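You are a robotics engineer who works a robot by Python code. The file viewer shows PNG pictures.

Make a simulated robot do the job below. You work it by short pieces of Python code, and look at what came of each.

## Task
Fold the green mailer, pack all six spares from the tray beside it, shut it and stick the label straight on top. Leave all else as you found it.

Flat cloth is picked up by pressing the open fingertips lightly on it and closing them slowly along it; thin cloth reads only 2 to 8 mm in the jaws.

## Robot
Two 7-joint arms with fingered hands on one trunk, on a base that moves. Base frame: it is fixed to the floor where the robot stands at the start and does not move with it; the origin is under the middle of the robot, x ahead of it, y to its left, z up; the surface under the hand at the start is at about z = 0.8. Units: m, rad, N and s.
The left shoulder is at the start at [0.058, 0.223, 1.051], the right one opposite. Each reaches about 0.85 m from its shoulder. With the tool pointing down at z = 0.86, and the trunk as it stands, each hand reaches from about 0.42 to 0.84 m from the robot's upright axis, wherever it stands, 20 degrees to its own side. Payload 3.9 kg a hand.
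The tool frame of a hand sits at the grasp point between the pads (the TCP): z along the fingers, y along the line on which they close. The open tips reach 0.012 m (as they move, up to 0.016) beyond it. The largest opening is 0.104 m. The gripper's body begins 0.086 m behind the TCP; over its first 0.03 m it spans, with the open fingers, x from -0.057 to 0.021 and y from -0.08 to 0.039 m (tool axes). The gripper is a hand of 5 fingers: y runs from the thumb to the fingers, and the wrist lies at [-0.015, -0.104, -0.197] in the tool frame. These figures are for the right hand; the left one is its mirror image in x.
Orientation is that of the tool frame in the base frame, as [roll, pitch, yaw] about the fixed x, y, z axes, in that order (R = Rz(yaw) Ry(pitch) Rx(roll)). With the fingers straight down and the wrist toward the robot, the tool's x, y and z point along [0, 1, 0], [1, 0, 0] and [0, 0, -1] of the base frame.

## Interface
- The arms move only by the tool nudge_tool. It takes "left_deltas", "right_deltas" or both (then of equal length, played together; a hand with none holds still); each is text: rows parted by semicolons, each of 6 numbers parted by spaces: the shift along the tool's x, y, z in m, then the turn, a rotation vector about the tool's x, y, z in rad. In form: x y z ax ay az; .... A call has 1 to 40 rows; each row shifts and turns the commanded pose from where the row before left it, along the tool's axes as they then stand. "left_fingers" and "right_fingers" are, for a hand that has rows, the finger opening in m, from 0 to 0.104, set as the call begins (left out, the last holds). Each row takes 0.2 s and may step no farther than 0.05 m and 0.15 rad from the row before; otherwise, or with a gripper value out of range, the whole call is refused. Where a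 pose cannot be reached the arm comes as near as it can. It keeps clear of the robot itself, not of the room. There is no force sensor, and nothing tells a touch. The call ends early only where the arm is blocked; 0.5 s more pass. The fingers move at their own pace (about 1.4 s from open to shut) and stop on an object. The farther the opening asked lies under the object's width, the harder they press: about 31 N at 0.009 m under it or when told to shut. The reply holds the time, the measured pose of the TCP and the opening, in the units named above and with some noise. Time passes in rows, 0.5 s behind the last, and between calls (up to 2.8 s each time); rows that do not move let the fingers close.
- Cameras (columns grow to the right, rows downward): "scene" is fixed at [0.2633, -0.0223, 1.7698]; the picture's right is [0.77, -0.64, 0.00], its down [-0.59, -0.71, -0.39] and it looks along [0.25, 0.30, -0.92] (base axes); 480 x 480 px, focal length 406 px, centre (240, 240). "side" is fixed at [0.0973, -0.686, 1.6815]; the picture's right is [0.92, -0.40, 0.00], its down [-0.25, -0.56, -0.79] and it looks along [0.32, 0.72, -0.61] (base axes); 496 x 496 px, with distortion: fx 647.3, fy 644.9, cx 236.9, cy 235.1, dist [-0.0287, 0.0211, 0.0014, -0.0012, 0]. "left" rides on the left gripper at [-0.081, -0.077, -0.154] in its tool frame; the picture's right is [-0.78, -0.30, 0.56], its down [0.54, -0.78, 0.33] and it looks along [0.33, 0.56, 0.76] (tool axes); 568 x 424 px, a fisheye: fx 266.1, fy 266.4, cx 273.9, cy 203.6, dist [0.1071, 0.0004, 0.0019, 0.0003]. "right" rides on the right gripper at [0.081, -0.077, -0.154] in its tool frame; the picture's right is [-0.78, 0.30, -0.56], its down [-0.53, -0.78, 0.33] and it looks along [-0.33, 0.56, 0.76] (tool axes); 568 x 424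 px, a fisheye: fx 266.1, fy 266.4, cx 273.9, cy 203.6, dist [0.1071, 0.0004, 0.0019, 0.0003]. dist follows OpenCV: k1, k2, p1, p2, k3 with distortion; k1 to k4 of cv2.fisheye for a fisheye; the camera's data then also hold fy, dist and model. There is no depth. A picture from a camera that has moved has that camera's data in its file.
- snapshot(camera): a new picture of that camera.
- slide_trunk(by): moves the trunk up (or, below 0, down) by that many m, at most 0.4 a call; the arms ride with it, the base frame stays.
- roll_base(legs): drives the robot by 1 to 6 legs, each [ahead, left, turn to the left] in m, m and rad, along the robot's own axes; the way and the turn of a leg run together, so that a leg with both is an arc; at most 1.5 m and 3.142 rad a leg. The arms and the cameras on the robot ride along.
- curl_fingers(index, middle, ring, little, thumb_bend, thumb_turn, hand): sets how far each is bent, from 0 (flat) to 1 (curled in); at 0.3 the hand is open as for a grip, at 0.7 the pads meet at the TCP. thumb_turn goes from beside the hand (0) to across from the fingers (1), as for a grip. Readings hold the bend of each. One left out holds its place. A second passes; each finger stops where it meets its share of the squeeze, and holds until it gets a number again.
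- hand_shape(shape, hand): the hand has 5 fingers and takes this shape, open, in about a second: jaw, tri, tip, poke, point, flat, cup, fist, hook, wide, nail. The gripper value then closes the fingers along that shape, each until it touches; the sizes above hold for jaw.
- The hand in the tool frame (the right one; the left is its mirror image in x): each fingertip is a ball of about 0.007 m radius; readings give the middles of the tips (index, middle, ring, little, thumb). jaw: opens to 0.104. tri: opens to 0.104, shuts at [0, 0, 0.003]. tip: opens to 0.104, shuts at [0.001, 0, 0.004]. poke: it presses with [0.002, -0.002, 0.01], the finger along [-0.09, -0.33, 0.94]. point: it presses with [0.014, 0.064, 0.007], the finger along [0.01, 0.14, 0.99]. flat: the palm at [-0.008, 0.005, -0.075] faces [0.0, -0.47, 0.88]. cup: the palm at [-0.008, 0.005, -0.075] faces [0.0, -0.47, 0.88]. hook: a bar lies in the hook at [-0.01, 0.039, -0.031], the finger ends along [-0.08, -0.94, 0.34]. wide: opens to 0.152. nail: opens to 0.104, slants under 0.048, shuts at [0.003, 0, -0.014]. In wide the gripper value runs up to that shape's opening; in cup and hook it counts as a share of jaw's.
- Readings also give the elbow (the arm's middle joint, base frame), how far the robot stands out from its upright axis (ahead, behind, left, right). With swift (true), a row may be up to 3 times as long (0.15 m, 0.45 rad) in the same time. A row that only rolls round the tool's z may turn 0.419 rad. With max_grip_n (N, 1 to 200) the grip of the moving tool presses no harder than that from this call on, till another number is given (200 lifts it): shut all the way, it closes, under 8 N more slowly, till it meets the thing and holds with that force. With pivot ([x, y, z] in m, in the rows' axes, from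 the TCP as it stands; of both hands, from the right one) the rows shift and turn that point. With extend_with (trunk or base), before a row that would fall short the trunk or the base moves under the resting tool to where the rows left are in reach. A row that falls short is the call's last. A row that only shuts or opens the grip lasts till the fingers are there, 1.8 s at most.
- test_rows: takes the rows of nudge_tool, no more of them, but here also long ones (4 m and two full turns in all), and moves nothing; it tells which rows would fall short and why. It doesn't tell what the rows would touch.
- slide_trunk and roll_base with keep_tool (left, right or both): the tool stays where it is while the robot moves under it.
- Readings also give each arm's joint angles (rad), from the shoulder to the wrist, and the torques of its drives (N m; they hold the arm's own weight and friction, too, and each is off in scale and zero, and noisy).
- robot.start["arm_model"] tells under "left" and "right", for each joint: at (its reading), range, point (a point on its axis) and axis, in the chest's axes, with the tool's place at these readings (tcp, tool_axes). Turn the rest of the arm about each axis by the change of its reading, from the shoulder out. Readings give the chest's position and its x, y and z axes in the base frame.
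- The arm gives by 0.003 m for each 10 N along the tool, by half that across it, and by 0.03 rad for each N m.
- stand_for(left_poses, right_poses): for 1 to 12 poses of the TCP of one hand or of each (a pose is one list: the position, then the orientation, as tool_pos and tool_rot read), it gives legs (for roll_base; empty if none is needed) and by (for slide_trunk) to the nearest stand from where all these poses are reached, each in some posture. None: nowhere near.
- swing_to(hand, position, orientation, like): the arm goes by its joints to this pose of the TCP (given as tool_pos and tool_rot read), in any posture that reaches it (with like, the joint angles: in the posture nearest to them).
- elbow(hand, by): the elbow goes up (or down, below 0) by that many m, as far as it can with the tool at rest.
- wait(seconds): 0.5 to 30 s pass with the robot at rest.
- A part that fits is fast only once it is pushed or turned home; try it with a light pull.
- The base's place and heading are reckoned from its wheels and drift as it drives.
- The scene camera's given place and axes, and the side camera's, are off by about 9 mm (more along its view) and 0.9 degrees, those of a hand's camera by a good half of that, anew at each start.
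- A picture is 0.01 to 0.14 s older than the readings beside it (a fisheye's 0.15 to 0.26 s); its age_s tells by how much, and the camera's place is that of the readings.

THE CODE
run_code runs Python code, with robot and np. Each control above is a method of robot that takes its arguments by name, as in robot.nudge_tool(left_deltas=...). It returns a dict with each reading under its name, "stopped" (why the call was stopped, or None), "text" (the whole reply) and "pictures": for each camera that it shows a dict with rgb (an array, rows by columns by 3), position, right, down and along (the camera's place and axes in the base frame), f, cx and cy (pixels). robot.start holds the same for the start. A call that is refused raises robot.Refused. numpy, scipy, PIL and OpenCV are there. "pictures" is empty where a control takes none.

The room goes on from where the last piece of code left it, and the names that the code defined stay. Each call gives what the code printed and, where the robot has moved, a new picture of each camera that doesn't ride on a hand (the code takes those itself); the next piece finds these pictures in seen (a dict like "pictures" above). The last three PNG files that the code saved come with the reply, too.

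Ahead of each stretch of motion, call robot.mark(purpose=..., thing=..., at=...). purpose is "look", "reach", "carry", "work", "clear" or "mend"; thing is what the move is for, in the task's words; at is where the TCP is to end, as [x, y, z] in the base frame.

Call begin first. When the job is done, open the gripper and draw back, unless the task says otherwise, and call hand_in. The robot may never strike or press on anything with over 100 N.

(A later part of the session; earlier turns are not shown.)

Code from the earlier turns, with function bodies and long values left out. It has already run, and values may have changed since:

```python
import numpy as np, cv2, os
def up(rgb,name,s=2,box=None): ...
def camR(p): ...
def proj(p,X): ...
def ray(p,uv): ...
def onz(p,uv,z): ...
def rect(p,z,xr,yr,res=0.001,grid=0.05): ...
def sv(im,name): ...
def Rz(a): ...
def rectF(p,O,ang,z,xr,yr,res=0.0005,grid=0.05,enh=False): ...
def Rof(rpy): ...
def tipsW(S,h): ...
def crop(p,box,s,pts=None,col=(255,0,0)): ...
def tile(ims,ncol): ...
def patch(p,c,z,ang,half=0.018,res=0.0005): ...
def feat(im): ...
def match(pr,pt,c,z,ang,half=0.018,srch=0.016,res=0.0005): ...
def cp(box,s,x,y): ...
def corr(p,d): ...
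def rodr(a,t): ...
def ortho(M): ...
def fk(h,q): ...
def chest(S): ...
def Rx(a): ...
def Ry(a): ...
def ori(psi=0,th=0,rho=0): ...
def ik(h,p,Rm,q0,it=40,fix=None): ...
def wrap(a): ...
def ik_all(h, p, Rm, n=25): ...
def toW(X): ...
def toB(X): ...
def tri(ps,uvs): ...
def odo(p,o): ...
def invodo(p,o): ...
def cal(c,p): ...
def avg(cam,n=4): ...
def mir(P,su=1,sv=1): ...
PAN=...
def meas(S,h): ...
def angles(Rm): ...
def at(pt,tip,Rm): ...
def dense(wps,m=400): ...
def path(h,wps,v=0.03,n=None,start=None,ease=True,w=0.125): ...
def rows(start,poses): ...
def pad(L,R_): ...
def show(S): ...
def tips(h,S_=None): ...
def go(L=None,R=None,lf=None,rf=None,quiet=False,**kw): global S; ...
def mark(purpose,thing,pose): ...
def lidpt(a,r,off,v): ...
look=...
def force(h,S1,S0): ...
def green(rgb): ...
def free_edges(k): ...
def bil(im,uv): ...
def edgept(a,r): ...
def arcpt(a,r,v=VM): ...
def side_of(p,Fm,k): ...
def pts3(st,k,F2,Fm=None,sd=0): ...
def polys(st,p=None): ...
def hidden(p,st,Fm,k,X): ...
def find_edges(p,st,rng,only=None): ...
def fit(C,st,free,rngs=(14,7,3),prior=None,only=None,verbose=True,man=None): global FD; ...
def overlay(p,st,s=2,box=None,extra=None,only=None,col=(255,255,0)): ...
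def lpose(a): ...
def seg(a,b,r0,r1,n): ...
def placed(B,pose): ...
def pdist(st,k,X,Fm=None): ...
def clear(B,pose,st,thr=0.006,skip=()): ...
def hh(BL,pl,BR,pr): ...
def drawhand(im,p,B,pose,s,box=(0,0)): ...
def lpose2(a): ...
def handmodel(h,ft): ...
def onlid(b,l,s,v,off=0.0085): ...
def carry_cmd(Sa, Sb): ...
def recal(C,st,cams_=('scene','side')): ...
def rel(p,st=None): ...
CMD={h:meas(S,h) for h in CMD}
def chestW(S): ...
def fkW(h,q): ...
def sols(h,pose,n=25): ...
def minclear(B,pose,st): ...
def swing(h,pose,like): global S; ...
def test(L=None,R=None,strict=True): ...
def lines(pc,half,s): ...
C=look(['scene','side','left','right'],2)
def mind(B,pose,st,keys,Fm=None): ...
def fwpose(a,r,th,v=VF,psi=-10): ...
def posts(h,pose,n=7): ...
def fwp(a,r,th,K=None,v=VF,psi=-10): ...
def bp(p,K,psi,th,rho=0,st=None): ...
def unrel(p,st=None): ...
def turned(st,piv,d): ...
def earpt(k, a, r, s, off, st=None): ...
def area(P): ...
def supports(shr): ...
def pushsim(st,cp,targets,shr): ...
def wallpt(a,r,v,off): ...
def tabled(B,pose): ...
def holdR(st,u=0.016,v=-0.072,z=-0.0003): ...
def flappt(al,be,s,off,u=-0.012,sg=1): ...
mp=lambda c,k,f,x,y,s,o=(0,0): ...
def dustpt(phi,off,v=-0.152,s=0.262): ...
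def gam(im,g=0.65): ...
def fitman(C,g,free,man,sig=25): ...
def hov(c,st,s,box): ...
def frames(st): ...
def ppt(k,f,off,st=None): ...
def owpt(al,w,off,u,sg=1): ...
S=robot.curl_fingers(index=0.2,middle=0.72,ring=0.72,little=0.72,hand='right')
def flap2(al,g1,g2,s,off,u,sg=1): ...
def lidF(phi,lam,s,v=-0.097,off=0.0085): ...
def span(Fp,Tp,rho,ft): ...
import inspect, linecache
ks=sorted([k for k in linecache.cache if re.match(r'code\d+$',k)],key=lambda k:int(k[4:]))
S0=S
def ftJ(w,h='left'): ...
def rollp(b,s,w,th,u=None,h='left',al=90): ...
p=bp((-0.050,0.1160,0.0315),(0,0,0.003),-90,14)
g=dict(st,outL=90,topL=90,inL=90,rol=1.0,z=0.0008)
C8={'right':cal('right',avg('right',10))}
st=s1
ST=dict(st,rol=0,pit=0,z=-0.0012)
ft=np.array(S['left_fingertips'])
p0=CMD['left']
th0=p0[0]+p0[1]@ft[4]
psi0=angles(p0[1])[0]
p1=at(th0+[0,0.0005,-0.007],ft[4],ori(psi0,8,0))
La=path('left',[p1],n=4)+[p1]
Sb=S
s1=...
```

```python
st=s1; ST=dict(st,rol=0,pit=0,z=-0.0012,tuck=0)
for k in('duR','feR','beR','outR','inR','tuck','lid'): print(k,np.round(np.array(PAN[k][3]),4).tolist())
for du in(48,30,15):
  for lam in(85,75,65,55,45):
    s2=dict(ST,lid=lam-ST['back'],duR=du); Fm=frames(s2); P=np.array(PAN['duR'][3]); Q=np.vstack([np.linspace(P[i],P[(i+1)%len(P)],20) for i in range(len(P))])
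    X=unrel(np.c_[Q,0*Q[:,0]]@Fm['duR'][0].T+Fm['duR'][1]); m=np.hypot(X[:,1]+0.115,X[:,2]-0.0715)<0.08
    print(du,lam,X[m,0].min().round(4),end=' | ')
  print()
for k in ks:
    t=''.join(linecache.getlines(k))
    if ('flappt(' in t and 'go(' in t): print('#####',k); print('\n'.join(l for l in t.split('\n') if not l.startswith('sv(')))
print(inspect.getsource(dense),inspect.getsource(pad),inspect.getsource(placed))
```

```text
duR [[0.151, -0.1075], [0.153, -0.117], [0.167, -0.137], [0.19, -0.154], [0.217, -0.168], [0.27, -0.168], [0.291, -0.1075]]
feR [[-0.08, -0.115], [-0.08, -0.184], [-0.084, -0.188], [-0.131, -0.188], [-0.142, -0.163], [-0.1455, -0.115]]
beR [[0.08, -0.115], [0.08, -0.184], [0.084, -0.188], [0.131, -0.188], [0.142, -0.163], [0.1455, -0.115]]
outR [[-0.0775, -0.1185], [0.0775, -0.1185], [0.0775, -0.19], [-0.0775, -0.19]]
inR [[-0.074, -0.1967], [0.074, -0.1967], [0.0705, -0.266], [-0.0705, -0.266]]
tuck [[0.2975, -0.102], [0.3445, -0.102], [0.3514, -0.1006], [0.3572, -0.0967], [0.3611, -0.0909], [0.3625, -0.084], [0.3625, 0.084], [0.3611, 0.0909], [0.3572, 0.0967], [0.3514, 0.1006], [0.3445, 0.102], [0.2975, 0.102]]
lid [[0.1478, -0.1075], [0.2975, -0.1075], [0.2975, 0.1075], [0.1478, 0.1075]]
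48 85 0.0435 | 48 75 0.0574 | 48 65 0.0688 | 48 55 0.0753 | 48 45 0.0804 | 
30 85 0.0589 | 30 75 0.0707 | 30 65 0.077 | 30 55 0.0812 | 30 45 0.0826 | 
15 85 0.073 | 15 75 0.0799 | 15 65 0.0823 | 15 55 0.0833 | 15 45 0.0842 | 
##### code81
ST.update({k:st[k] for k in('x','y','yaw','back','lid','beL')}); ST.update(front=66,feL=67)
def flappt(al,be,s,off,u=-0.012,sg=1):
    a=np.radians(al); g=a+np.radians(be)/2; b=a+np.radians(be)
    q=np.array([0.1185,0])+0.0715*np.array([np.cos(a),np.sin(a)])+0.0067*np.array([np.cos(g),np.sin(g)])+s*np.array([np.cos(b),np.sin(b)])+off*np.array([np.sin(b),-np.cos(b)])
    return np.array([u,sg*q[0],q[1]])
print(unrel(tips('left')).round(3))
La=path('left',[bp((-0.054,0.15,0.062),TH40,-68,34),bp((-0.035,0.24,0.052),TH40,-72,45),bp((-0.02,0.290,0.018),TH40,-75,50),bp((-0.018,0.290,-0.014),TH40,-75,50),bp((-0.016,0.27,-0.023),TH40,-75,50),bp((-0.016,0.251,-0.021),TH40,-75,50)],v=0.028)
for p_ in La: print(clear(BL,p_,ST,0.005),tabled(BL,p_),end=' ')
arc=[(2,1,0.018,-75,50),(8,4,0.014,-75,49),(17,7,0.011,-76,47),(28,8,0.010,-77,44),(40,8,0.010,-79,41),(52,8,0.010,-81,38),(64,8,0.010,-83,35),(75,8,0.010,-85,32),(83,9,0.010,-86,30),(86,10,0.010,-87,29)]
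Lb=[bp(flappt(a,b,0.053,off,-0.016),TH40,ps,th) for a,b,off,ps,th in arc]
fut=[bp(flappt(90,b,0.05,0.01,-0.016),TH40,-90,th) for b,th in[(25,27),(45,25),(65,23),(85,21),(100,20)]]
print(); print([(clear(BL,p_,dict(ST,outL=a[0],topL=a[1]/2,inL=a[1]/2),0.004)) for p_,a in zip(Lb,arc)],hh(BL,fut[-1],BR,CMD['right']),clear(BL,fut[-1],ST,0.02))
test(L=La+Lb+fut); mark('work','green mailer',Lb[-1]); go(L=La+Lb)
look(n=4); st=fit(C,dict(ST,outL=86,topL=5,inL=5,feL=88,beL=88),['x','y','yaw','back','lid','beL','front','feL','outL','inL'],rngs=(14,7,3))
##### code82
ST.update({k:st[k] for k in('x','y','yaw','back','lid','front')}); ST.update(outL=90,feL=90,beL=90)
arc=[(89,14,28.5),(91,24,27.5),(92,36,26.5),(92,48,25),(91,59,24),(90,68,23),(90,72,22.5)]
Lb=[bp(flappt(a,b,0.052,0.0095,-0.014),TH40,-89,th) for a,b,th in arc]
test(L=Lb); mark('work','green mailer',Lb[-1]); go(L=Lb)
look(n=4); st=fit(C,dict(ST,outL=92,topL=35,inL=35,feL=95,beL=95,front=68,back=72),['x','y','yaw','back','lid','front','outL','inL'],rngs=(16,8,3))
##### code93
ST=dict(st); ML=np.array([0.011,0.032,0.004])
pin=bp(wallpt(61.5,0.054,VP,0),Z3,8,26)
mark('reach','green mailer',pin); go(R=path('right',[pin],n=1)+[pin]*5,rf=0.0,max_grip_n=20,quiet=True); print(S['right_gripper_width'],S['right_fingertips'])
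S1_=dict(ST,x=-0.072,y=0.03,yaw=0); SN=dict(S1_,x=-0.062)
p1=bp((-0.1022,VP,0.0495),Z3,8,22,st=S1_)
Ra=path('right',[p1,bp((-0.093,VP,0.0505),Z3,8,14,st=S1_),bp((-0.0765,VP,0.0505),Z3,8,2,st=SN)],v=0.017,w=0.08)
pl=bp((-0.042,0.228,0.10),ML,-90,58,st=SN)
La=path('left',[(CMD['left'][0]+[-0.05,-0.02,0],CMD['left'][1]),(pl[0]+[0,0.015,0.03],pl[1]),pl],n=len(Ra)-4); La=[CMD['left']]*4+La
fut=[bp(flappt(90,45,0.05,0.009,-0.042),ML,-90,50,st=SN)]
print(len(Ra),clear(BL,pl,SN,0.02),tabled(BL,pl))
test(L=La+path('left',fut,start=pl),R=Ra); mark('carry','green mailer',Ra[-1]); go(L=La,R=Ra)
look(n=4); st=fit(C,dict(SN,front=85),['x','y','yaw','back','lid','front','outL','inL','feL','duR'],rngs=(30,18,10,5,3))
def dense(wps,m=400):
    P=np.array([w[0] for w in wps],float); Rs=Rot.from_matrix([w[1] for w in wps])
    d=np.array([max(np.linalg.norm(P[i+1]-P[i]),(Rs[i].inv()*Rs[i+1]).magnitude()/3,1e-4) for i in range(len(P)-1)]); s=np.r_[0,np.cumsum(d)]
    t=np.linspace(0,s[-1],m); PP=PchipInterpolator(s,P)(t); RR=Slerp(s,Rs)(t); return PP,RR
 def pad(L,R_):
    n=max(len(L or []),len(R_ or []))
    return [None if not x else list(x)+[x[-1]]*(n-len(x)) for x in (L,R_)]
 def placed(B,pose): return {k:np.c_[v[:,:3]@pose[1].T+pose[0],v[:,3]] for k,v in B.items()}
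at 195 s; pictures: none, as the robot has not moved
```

```python
def lidangle(B,pose,st,lam0,keys=('lid','tuck','duR','duL')):
    lam=lam0
    while lam>-20:
        s2=dict(st,lid=lam-st['back']); m=mind(B,pose,s2,keys)
        if m[0]>=0: return lam,m
        lam-=1.5
    return lam,m
B20=handmodel('right',ftJ(0.02,'right'))
c0=CMD['right']; yw=ST['yaw']
out1=(c0[0]+Rz(np.radians(yw))@[-0.008,-0.085,0.03],c0[1])
Ra=path('right',[(c0[0]+Rz(np.radians(yw))@[-0.003,-0.035,0.016],c0[1]),out1],v=0.03)
BWn=handmodel('right',S['right_fingertips'])
for p in Ra: print(clear(BWn,p,ST,0.004))
def arcp(lam,s,off,v,psi,th,rho):
    return bp(lidF(ST['back'],lam,s,v,-off),(0,0,0),psi,th,rho)
wp=[bp((-0.085,-0.165,0.125),(0,0,0),12,28,42),arcp(141,0.178,0.05,-0.115,14,36,40),arcp(139,0.178,0.04,-0.072,15,40,38),arcp(120,0.176,0.034,-0.068,15,42,36),arcp(100,0.175,0.03,-0.068,15,40,34),arcp(80,0.175,0.026,-0.068,15,36,32),arcp(62,0.175,0.022,-0.068,15,32,30),arcp(45,0.175,0.018,-0.068,15,30,28),arcp(28,0.175,0.014,-0.068,15,28,26)]
lam=140.4
for p in wp:
    lam,m=lidangle(B20,p,ST,lam); print(p[0].round(3),lam,m,clear(B20,p,ST,0.005,skip=('lid','tuck','duR','duL')),hh(handmodel('left',S['left_fingertips']),CMD['left'],B20,p))
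Rb=path('right',wp,v=0.035,start=out1); print(len(Ra),len(Rb))
test(R=Ra+Rb,strict=False)
for p in (wp[2],wp[5],wp[-1]): posts('right',p,5); print()
```

```text
['index_tip/lid -0', 'middle_tip/lid -3', 'middle_tip/duR -2', 'ring_tip/duR 2']
[]
[]
[]
[]
[]
[-0.143 -0.137  0.125] 140.4 (0.0207, 'middle', 'duR') [] (0.235, 'ring', 'index_tip')
[-0.141 -0.087  0.144] 140.4 (0.0071, 'index', 'tuck') [] (0.195, 'palm', 'index_tip')
[-0.128 -0.045  0.158] 131.4 (0.0017, 'ring', 'tuck') [] (0.157, 'palm', 'index_tip')
[-0.085 -0.045  0.206] 131.4 (0.0073, 'thumb_tip', 'tuck') [] (0.173, 'palm', 'thumb_tip')
[-0.027 -0.05   0.238] 131.4 (0.0259, 'thumb', 'tuck') [] (0.193, 'palm', 'thumb_tip')
[ 0.037 -0.056  0.248] 131.4 (0.0832, 'thumb', 'tuck') [] (0.216, 'palm', 'thumb_tip')
[ 0.095 -0.061  0.236] 131.4 (0.1033, 'cam', 'tuck') [] (0.236, 'palm', 'thumb_tip')
[ 0.143 -0.065  0.208] 131.4 (0.1084, 'cam', 'tuck') [] (0.255, 'palm', 'thumb')
[ 0.18  -0.068  0.166] 131.4 (0.1121, 'cam', 'tuck') [] (0.258, 'palm', 'cam')
6 18
every row is in reach
    [ 1.73  0.79 -2.5   2.22  2.23  1.   -0.3 ] 0.07 | [-0.91 -1.    2.84] 0.07
    [ 1.12  1.03 -1.75  2.22  2.33  0.64 -0.71] 0.29 | [-0.82 -0.64  2.43] 0.29
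    [ 0.48  0.96 -1.    2.22  2.71  0.41 -1.33] 0.15 | [-0.43 -0.41  1.81] 0.29
    [-0.02  0.39 -0.25  2.22 -2.37  0.59 -2.97] 0.03 | [ 0.77 -0.59  0.17] 0.29
    [ 0.11 -0.69  0.5   2.22 -2.36  1.5   2.36] -0.29 | [ 0.78 -1.5  -0.78] -0.29

    [ 2.07  0.6  -2.5   1.82  2.48  0.56 -0.01] 0.07 | [-0.66 -0.56  3.13] -0.13
    [ 1.56  0.84 -1.75  1.82  3.1   0.37 -1.08] -0.24 | [-0.04 -0.37  2.06] 0.70
    [ 1.    0.76 -1.    1.82 -2.56  0.5  -2.09] 0.31 | [ 0.59 -0.5   1.05] 0.70
    [ 0.59  0.27 -0.25  1.82 -2.41  0.93 -2.89] 0.11 | [ 0.73 -0.93  0.25] 0.67
    [ 0.69 -0.52  0.5   1.82 -2.74  1.42  2.61] -0.12 | [ 0.4  -1.42 -0.53] -0.12

    [ 1.76  0.29 -2.5   1.    1.78  0.26  0.87] 0.07 | [-1.37 -0.26 -2.27] 0.07
    [ 1.46  0.46 -1.75  1.   -1.59  0.1  -2.67] 0.33 | [ 1.55 -0.1   0.47] 0.82
    [ 1.13  0.4  -1.    1.   -1.94  0.43 -2.92] 0.08 | [ 1.2  -0.43  0.22] 0.80
    [ 0.92  0.11 -0.25  1.   -2.32  0.76  3.  ] 0.00 | [ 0.83 -0.76 -0.14] 0.51
    [ 0.96 -0.26  0.5   1.   -2.76  0.99  2.56] 0.10 | [ 0.38 -0.99 -0.58] 0.14
at 195 s; pictures: scene, side
```

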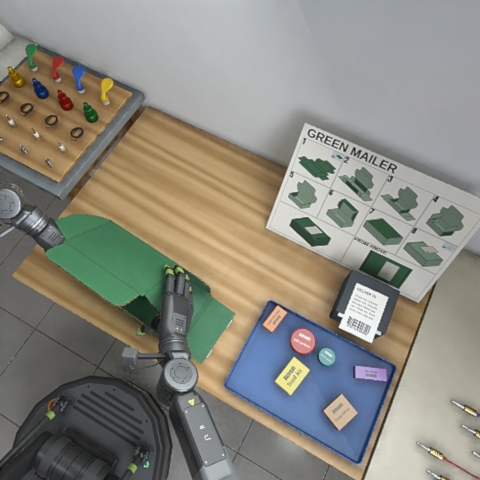

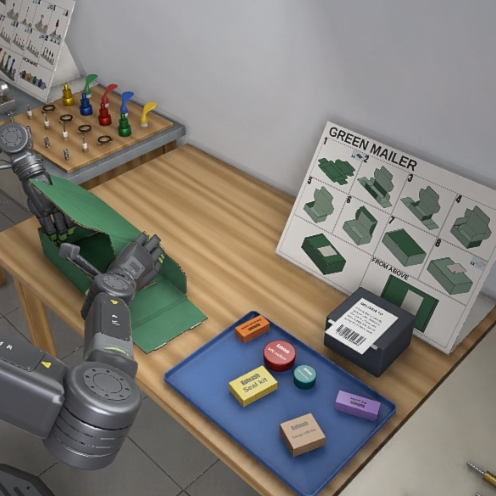

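```python
lam=140.4; fine=path('right',wp,v=0.008,start=out1,ease=False); tab=[]
for p in fine:
    lam,m=lidangle(B20,p,ST,lam); tab.append((unrel(p[0]).round(3).tolist(),round(lam),m[1],m[2]))
print(tab[::4])
assert lam<35
Rb=path('right',wp[:7],v=0.033,start=out1)
test(R=Ra+Rb)
mark('clear','green mailer',Ra[-1]); go(R=Ra,quiet=True)
mark('mend','green mailer',Rb[-1]); go(R=Rb,rf=0.02)
look(n=4); st=fit(C,dict(ST,lid=-24,back=84),['x','y','yaw','back','lid','front','duR','tuck','pit'],rngs=(25,14,7,3),prior={'pit':3})
sv(hov('left',st,2,None),'a.png'); sv(hov('right',st,2,None),'b.png'); sv(tile([hov('side',st,4,(20,90,260,350)),hov('scene',st,4,(30,130,270,390))],2),'c.png')
```

```text
[([-0.035, -0.184, 0.105], 140, 'index_tip', 'duR'), ([-0.065, -0.18, 0.113], 140, 'index_tip', 'duR'), ([-0.085, -0.163, 0.126], 140, 'middle', 'duR'), ([-0.087, -0.133, 0.138], 140, 'ring', 'duR'), ([-0.087, -0.103, 0.147], 137, 'index', 'tuck'), ([-0.08, -0.073, 0.155], 133, 'ring', 'tuck'), ([-0.061, -0.07, 0.18], 122, 'ring', 'tuck'), ([-0.039, -0.068, 0.203], 113, 'ring', 'tuck'), ([-0.014, -0.067, 0.222], 103, 'ring', 'tuck'), ([0.014, -0.068, 0.236], 95, 'ring', 'tuck'), ([0.045, -0.068, 0.243], 86, 'ring', 'tuck'), ([0.077, -0.068, 0.248], 77, 'ring', 'tuck'), ([0.108, -0.068, 0.246], 67, 'ring', 'tuck'), ([0.139, -0.068, 0.238], 58, 'ring', 'tuck'), ([0.168, -0.068, 0.225], 49, 'ring', 'tuck'), ([0.194, -0.068, 0.207], 40, 'ring_tip', 'tuck'), ([0.216, -0.068, 0.185], 31, 'ring_tip', 'tuck')]
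t 201.7 stopped None chest [-0.57   0.015  0.389] [-0.305, 0.086]
left [-0.0848  0.1389  0.0325] [-95.2   8.2   0.4] err mm [ 0.7 -2.1  6. ] mrad [-5. -7. -2.] w 0.0083 jaw [0.69, 0.7, 0.7, 0.7, 0.67, 1.0] 
   q [0.885, 0.637, -0.965, 1.412, 1.721, -1.239, -1.194] tau [11.55, 3.88, 4.61, 1.69, -0.29, 0.41, -0.09] elb [-0.32  0.42  0.22]
right [ 0.0938 -0.0603  0.2344] [10.  31.9 30.1] err mm [-1.   0.6 -1.5] mrad [2. 1. 3.] w 0.0196 wide [0.62, 0.62, 0.62, 0.62, 0.63, 1.0] 
   q [1.464, 0.742, -1.583, 1.569, 0.545, -0.288, 1.428] tau [19.15, 0.0, 6.55, 0.37, -0.33, 0.72, 0.04] elb [-0.27 -0.42  0.35]
fit {'left': 116, 'right': 71, 'scene': 84, 'side': 111} med 0.21 x=-34.7(0.6) y=20.5(0.6) yaw=-0.6(0.1) back=83.3(0.5) lid=-19.7(0.7) front=87.0(0.5) duR=46.8(0.6) tuck=-2.7(1.0) pit=0.1(0.3)
at 202 s; pictures: scene, side, a.png, b.png, c.png
```

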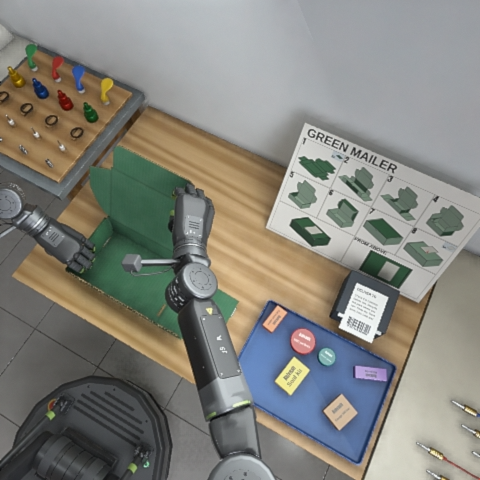

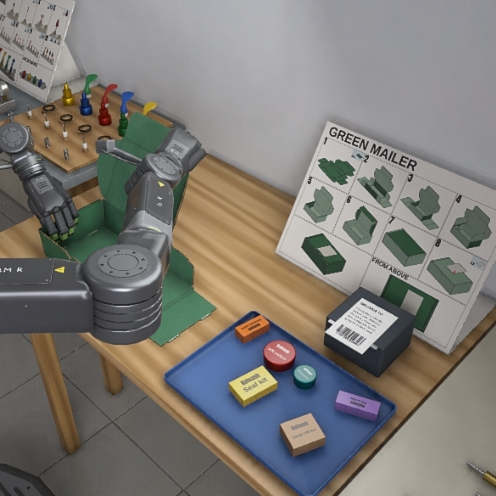

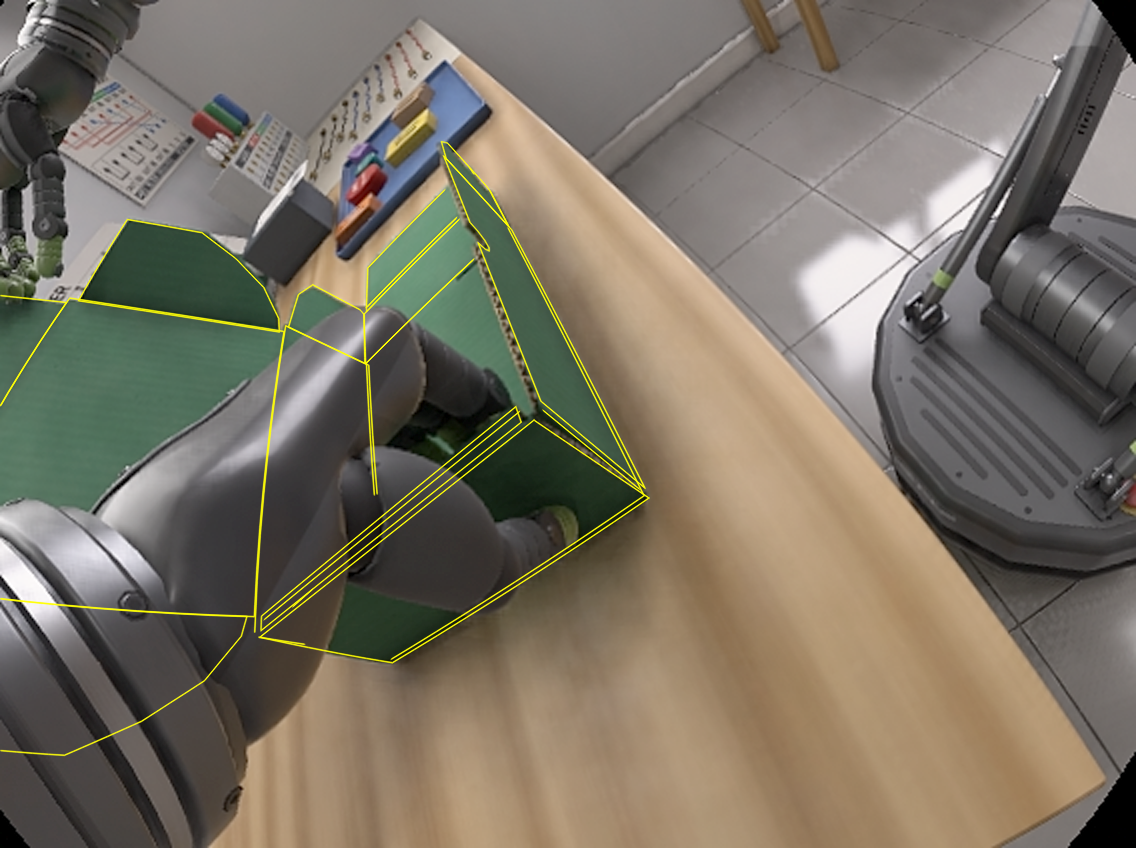

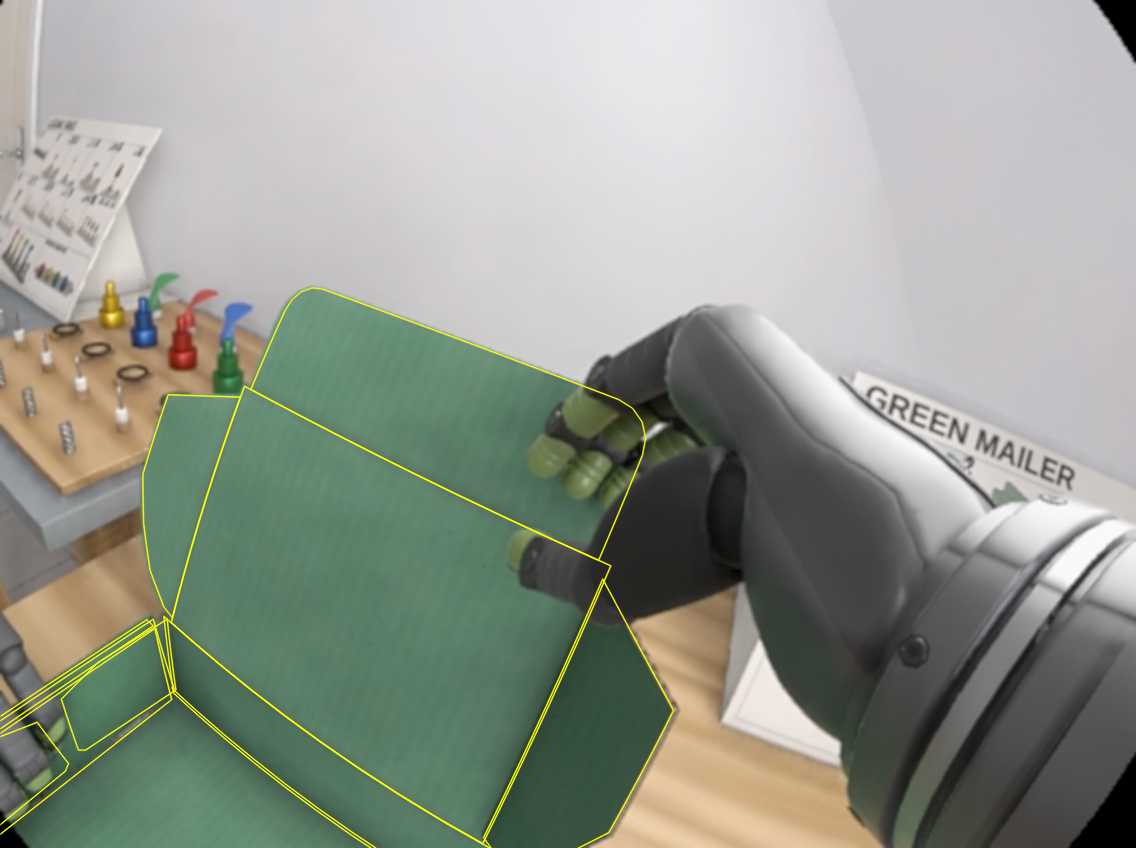

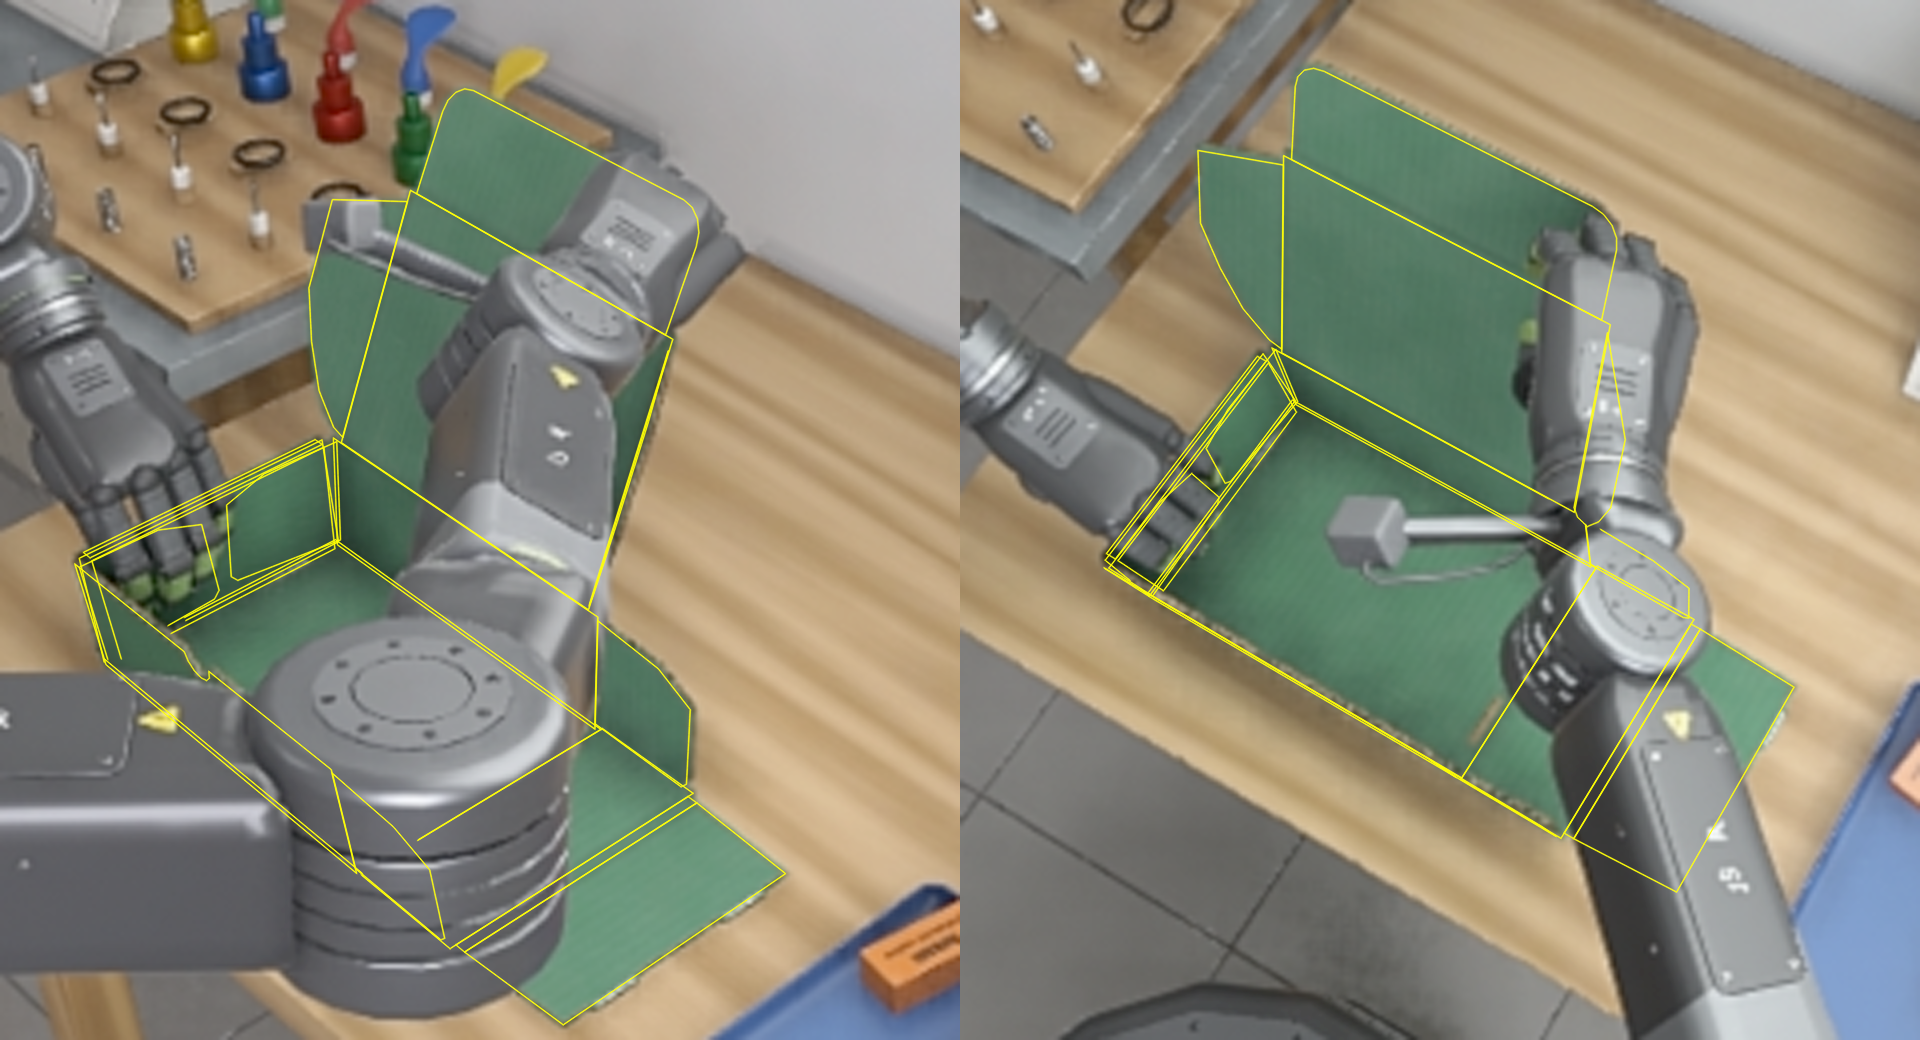

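```python
ST=dict(st,pit=0); B20=handmodel('right',S['right_fingertips'])
Rb=path('right',[arcp(50,0.17,0.019,-0.068,13,30,28),arcp(37,0.168,0.016,-0.068,13,29,27)],v=0.025)
test(R=Rb); mark('mend','green mailer',Rb[-1]); Sb=S; go(R=Rb)
print(force('right',S,Sb),lidangle(B20,CMD['right'],ST,62))
look(n=3); st=fit(C,dict(ST,lid=-45),['x','y','yaw','back','lid','front','duR','tuck','pit'],rngs=(25,14,7,3),prior={'pit':3})
sv(hov('right',st,2,None),'b.png'); sv(tile([hov('side',st,3,(20,90,300,350)),hov('scene',st,3,(30,110,310,390))],2),'c.png')
```

```text
t 203.4 stopped None chest [-0.569  0.015  0.388] [-0.305, 0.086]
left [-0.0843  0.1389  0.0327] [-95.2   8.2   0.4] err mm [ 1.1 -2.   6.2] mrad [-5. -7. -2.] w 0.0079 jaw [0.68, 0.7, 0.7, 0.7, 0.67, 1.0] 
   q [0.885, 0.637, -0.965, 1.414, 1.719, -1.239, -1.194] tau [10.91, 4.44, 4.41, 1.78, -0.19, 0.2, -0.07] elb [-0.32  0.42  0.22]
right [ 0.1735 -0.0475  0.1854] [12.3 29.  27.1] err mm [-0.5  2.2  0.7] mrad [ 2.  1. -0.] w 0.0196 wide [0.62, 0.62, 0.62, 0.62, 0.63, 1.0] 
   q [1.614, 0.435, -1.995, 1.052, 0.838, 0.033, 1.388] tau [20.89, 0.17, 5.59, -1.87, -0.19, 0.58, 0.0] elb [-0.22 -0.33  0.38]
[5.4 0.1 0.1] (33.5, (0.0032, 'ring_tip', 'tuck'))
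fit {'left': 116, 'right': 68, 'scene': 69, 'side': 126} med 0.24 x=-33.6(0.6) y=22.0(0.6) yaw=-0.1(0.1) back=83.8(0.4) lid=-49.9(0.7) front=86.9(0.5) duR=46.8(0.5) tuck=-1.6(0.8) pit=0.2(0.3)
at 203 s; pictures: scene, side, b.png, c.png
```

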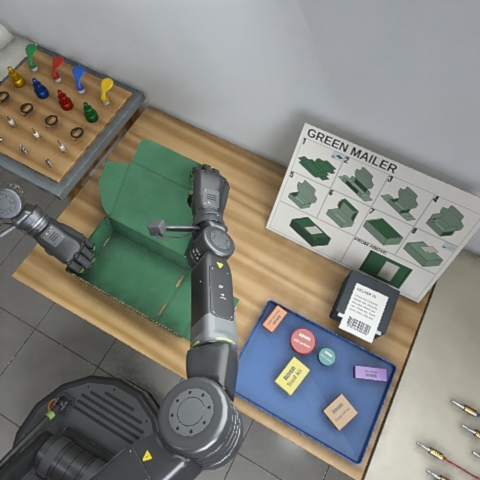

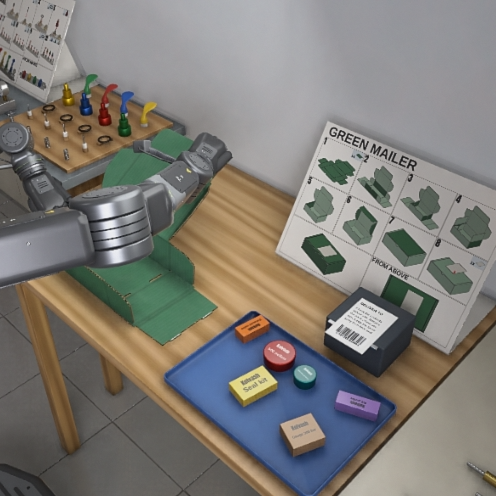

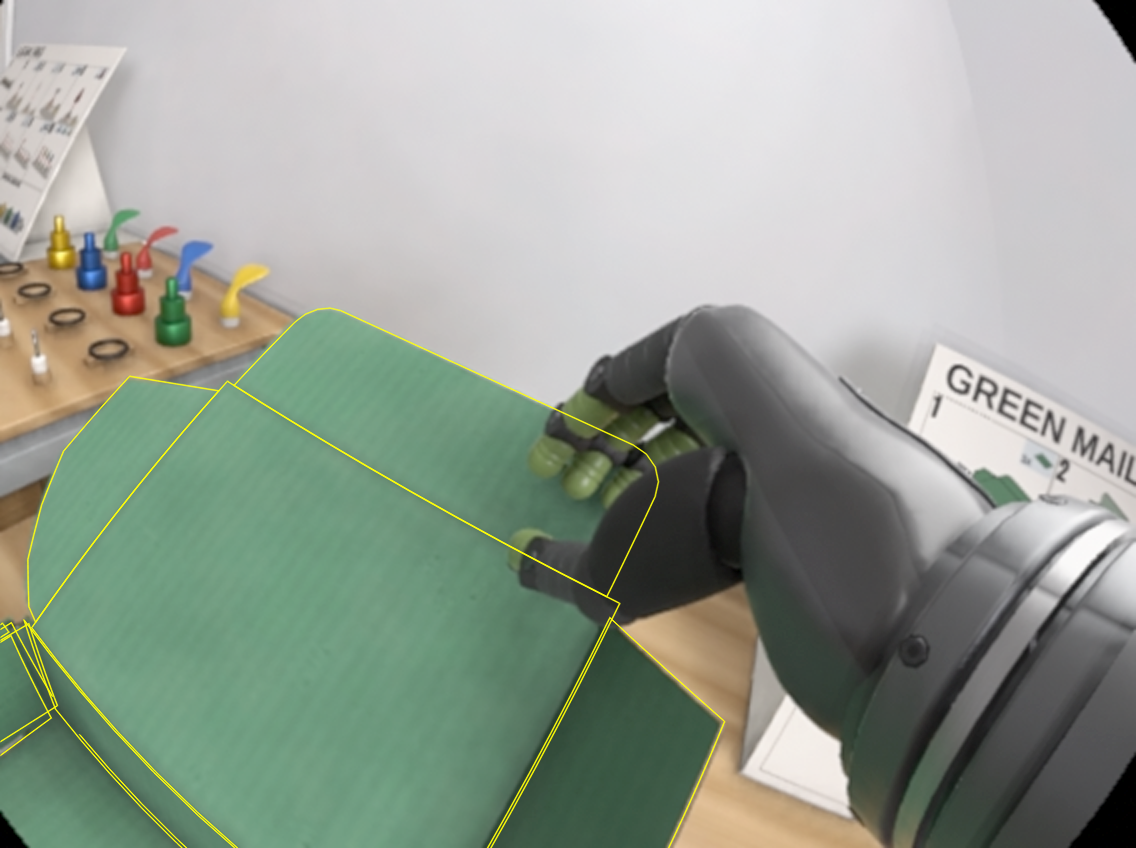

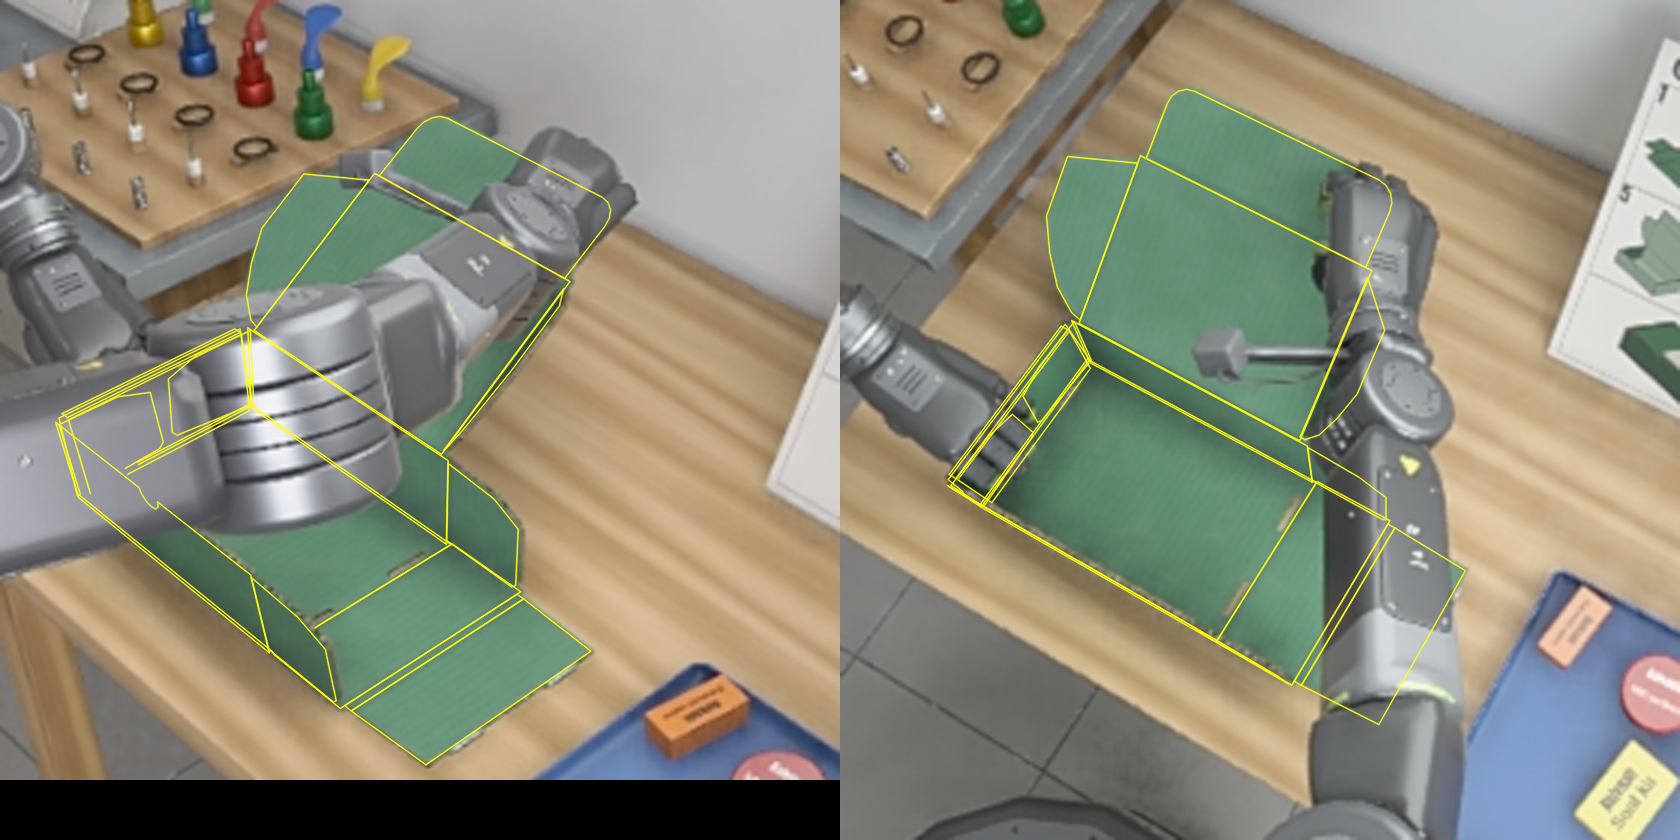

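```python
ST=dict(st,pit=0)
Rb=path('right',[arcp(25,0.166,0.015,-0.068,13,29,27),arcp(14,0.165,0.014,-0.068,13,29,27)],v=0.028)
print(lidangle(B20,Rb[-1],ST,36),clear(B20,Rb[-1],dict(ST,lid=-72),0.01))
Rc=path('right',[arcp(40,0.17,0.018,-0.07,12,28,29),arcp(62,0.175,0.022,-0.078,10,25,33),bp((0.075,-0.115,0.245),(0,0,0),6,20,38)],v=0.045,start=Rb[-1])
test(R=Rb+Rc); mark('mend','green mailer',Rb[-1]); go(R=Rb+[Rb[-1]]+Rc)
look(n=3); st=fit(C,dict(ST,lid=-25),['x','y','yaw','back','lid','front','duR','tuck'],rngs=(40,25,14,7,3))
sv(hov('right',st,2,None),'b.png'); sv(tile([hov('side',st,3,(20,90,300,350)),hov('scene',st,3,(30,110,310,390))],2),'c.png')
```

```text
(12.0, (0.0033, 'thumb_tip', 'lid')) ['middle_tip/tuck 8', 'ring_tip/tuck 6', 'little_tip/tuck 9', 'thumb_tip/lid 4', 'thumb_tip/tuck 4']
t 206.7 stopped None chest [-0.571  0.014  0.389] [-0.305, 0.086]
left [-0.0847  0.1383  0.0325] [-95.2   8.2   0.3] err mm [ 0.8 -2.7  6. ] mrad [-4. -5. -3.] w 0.0069 jaw [0.68, 0.7, 0.7, 0.71, 0.67, 1.0] 
   q [0.885, 0.634, -0.967, 1.405, 1.719, -1.239, -1.197] tau [11.05, 4.37, 4.01, 2.08, -0.25, 0.09, -0.03] elb [-0.32  0.42  0.22]
right [ 0.0397 -0.0898  0.2466] [ 5.9 19.8 37.9] err mm [-1.5  3.3  1.6] mrad [-2.  4. -1.] w 0.0196 wide [0.62, 0.62, 0.62, 0.62, 0.63, 1.0] 
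   q [1.763, 0.874, -1.918, 1.74, 0.848, -0.241, 1.525] tau [17.74, -0.99, 6.54, -0.37, -0.19, 0.91, -0.01] elb [-0.31 -0.45  0.42]
fit {'left': 116, 'right': 124, 'scene': 91, 'side': 147} med 0.32 x=-33.6(0.5) y=21.4(0.6) yaw=0.1(0.1) back=83.4(0.4) lid=-26.1(0.6) front=88.3(0.4) duR=45.9(0.5) tuck=-3.7(1.1)
at 207 s; pictures: scene, side, b.png, c.png
```

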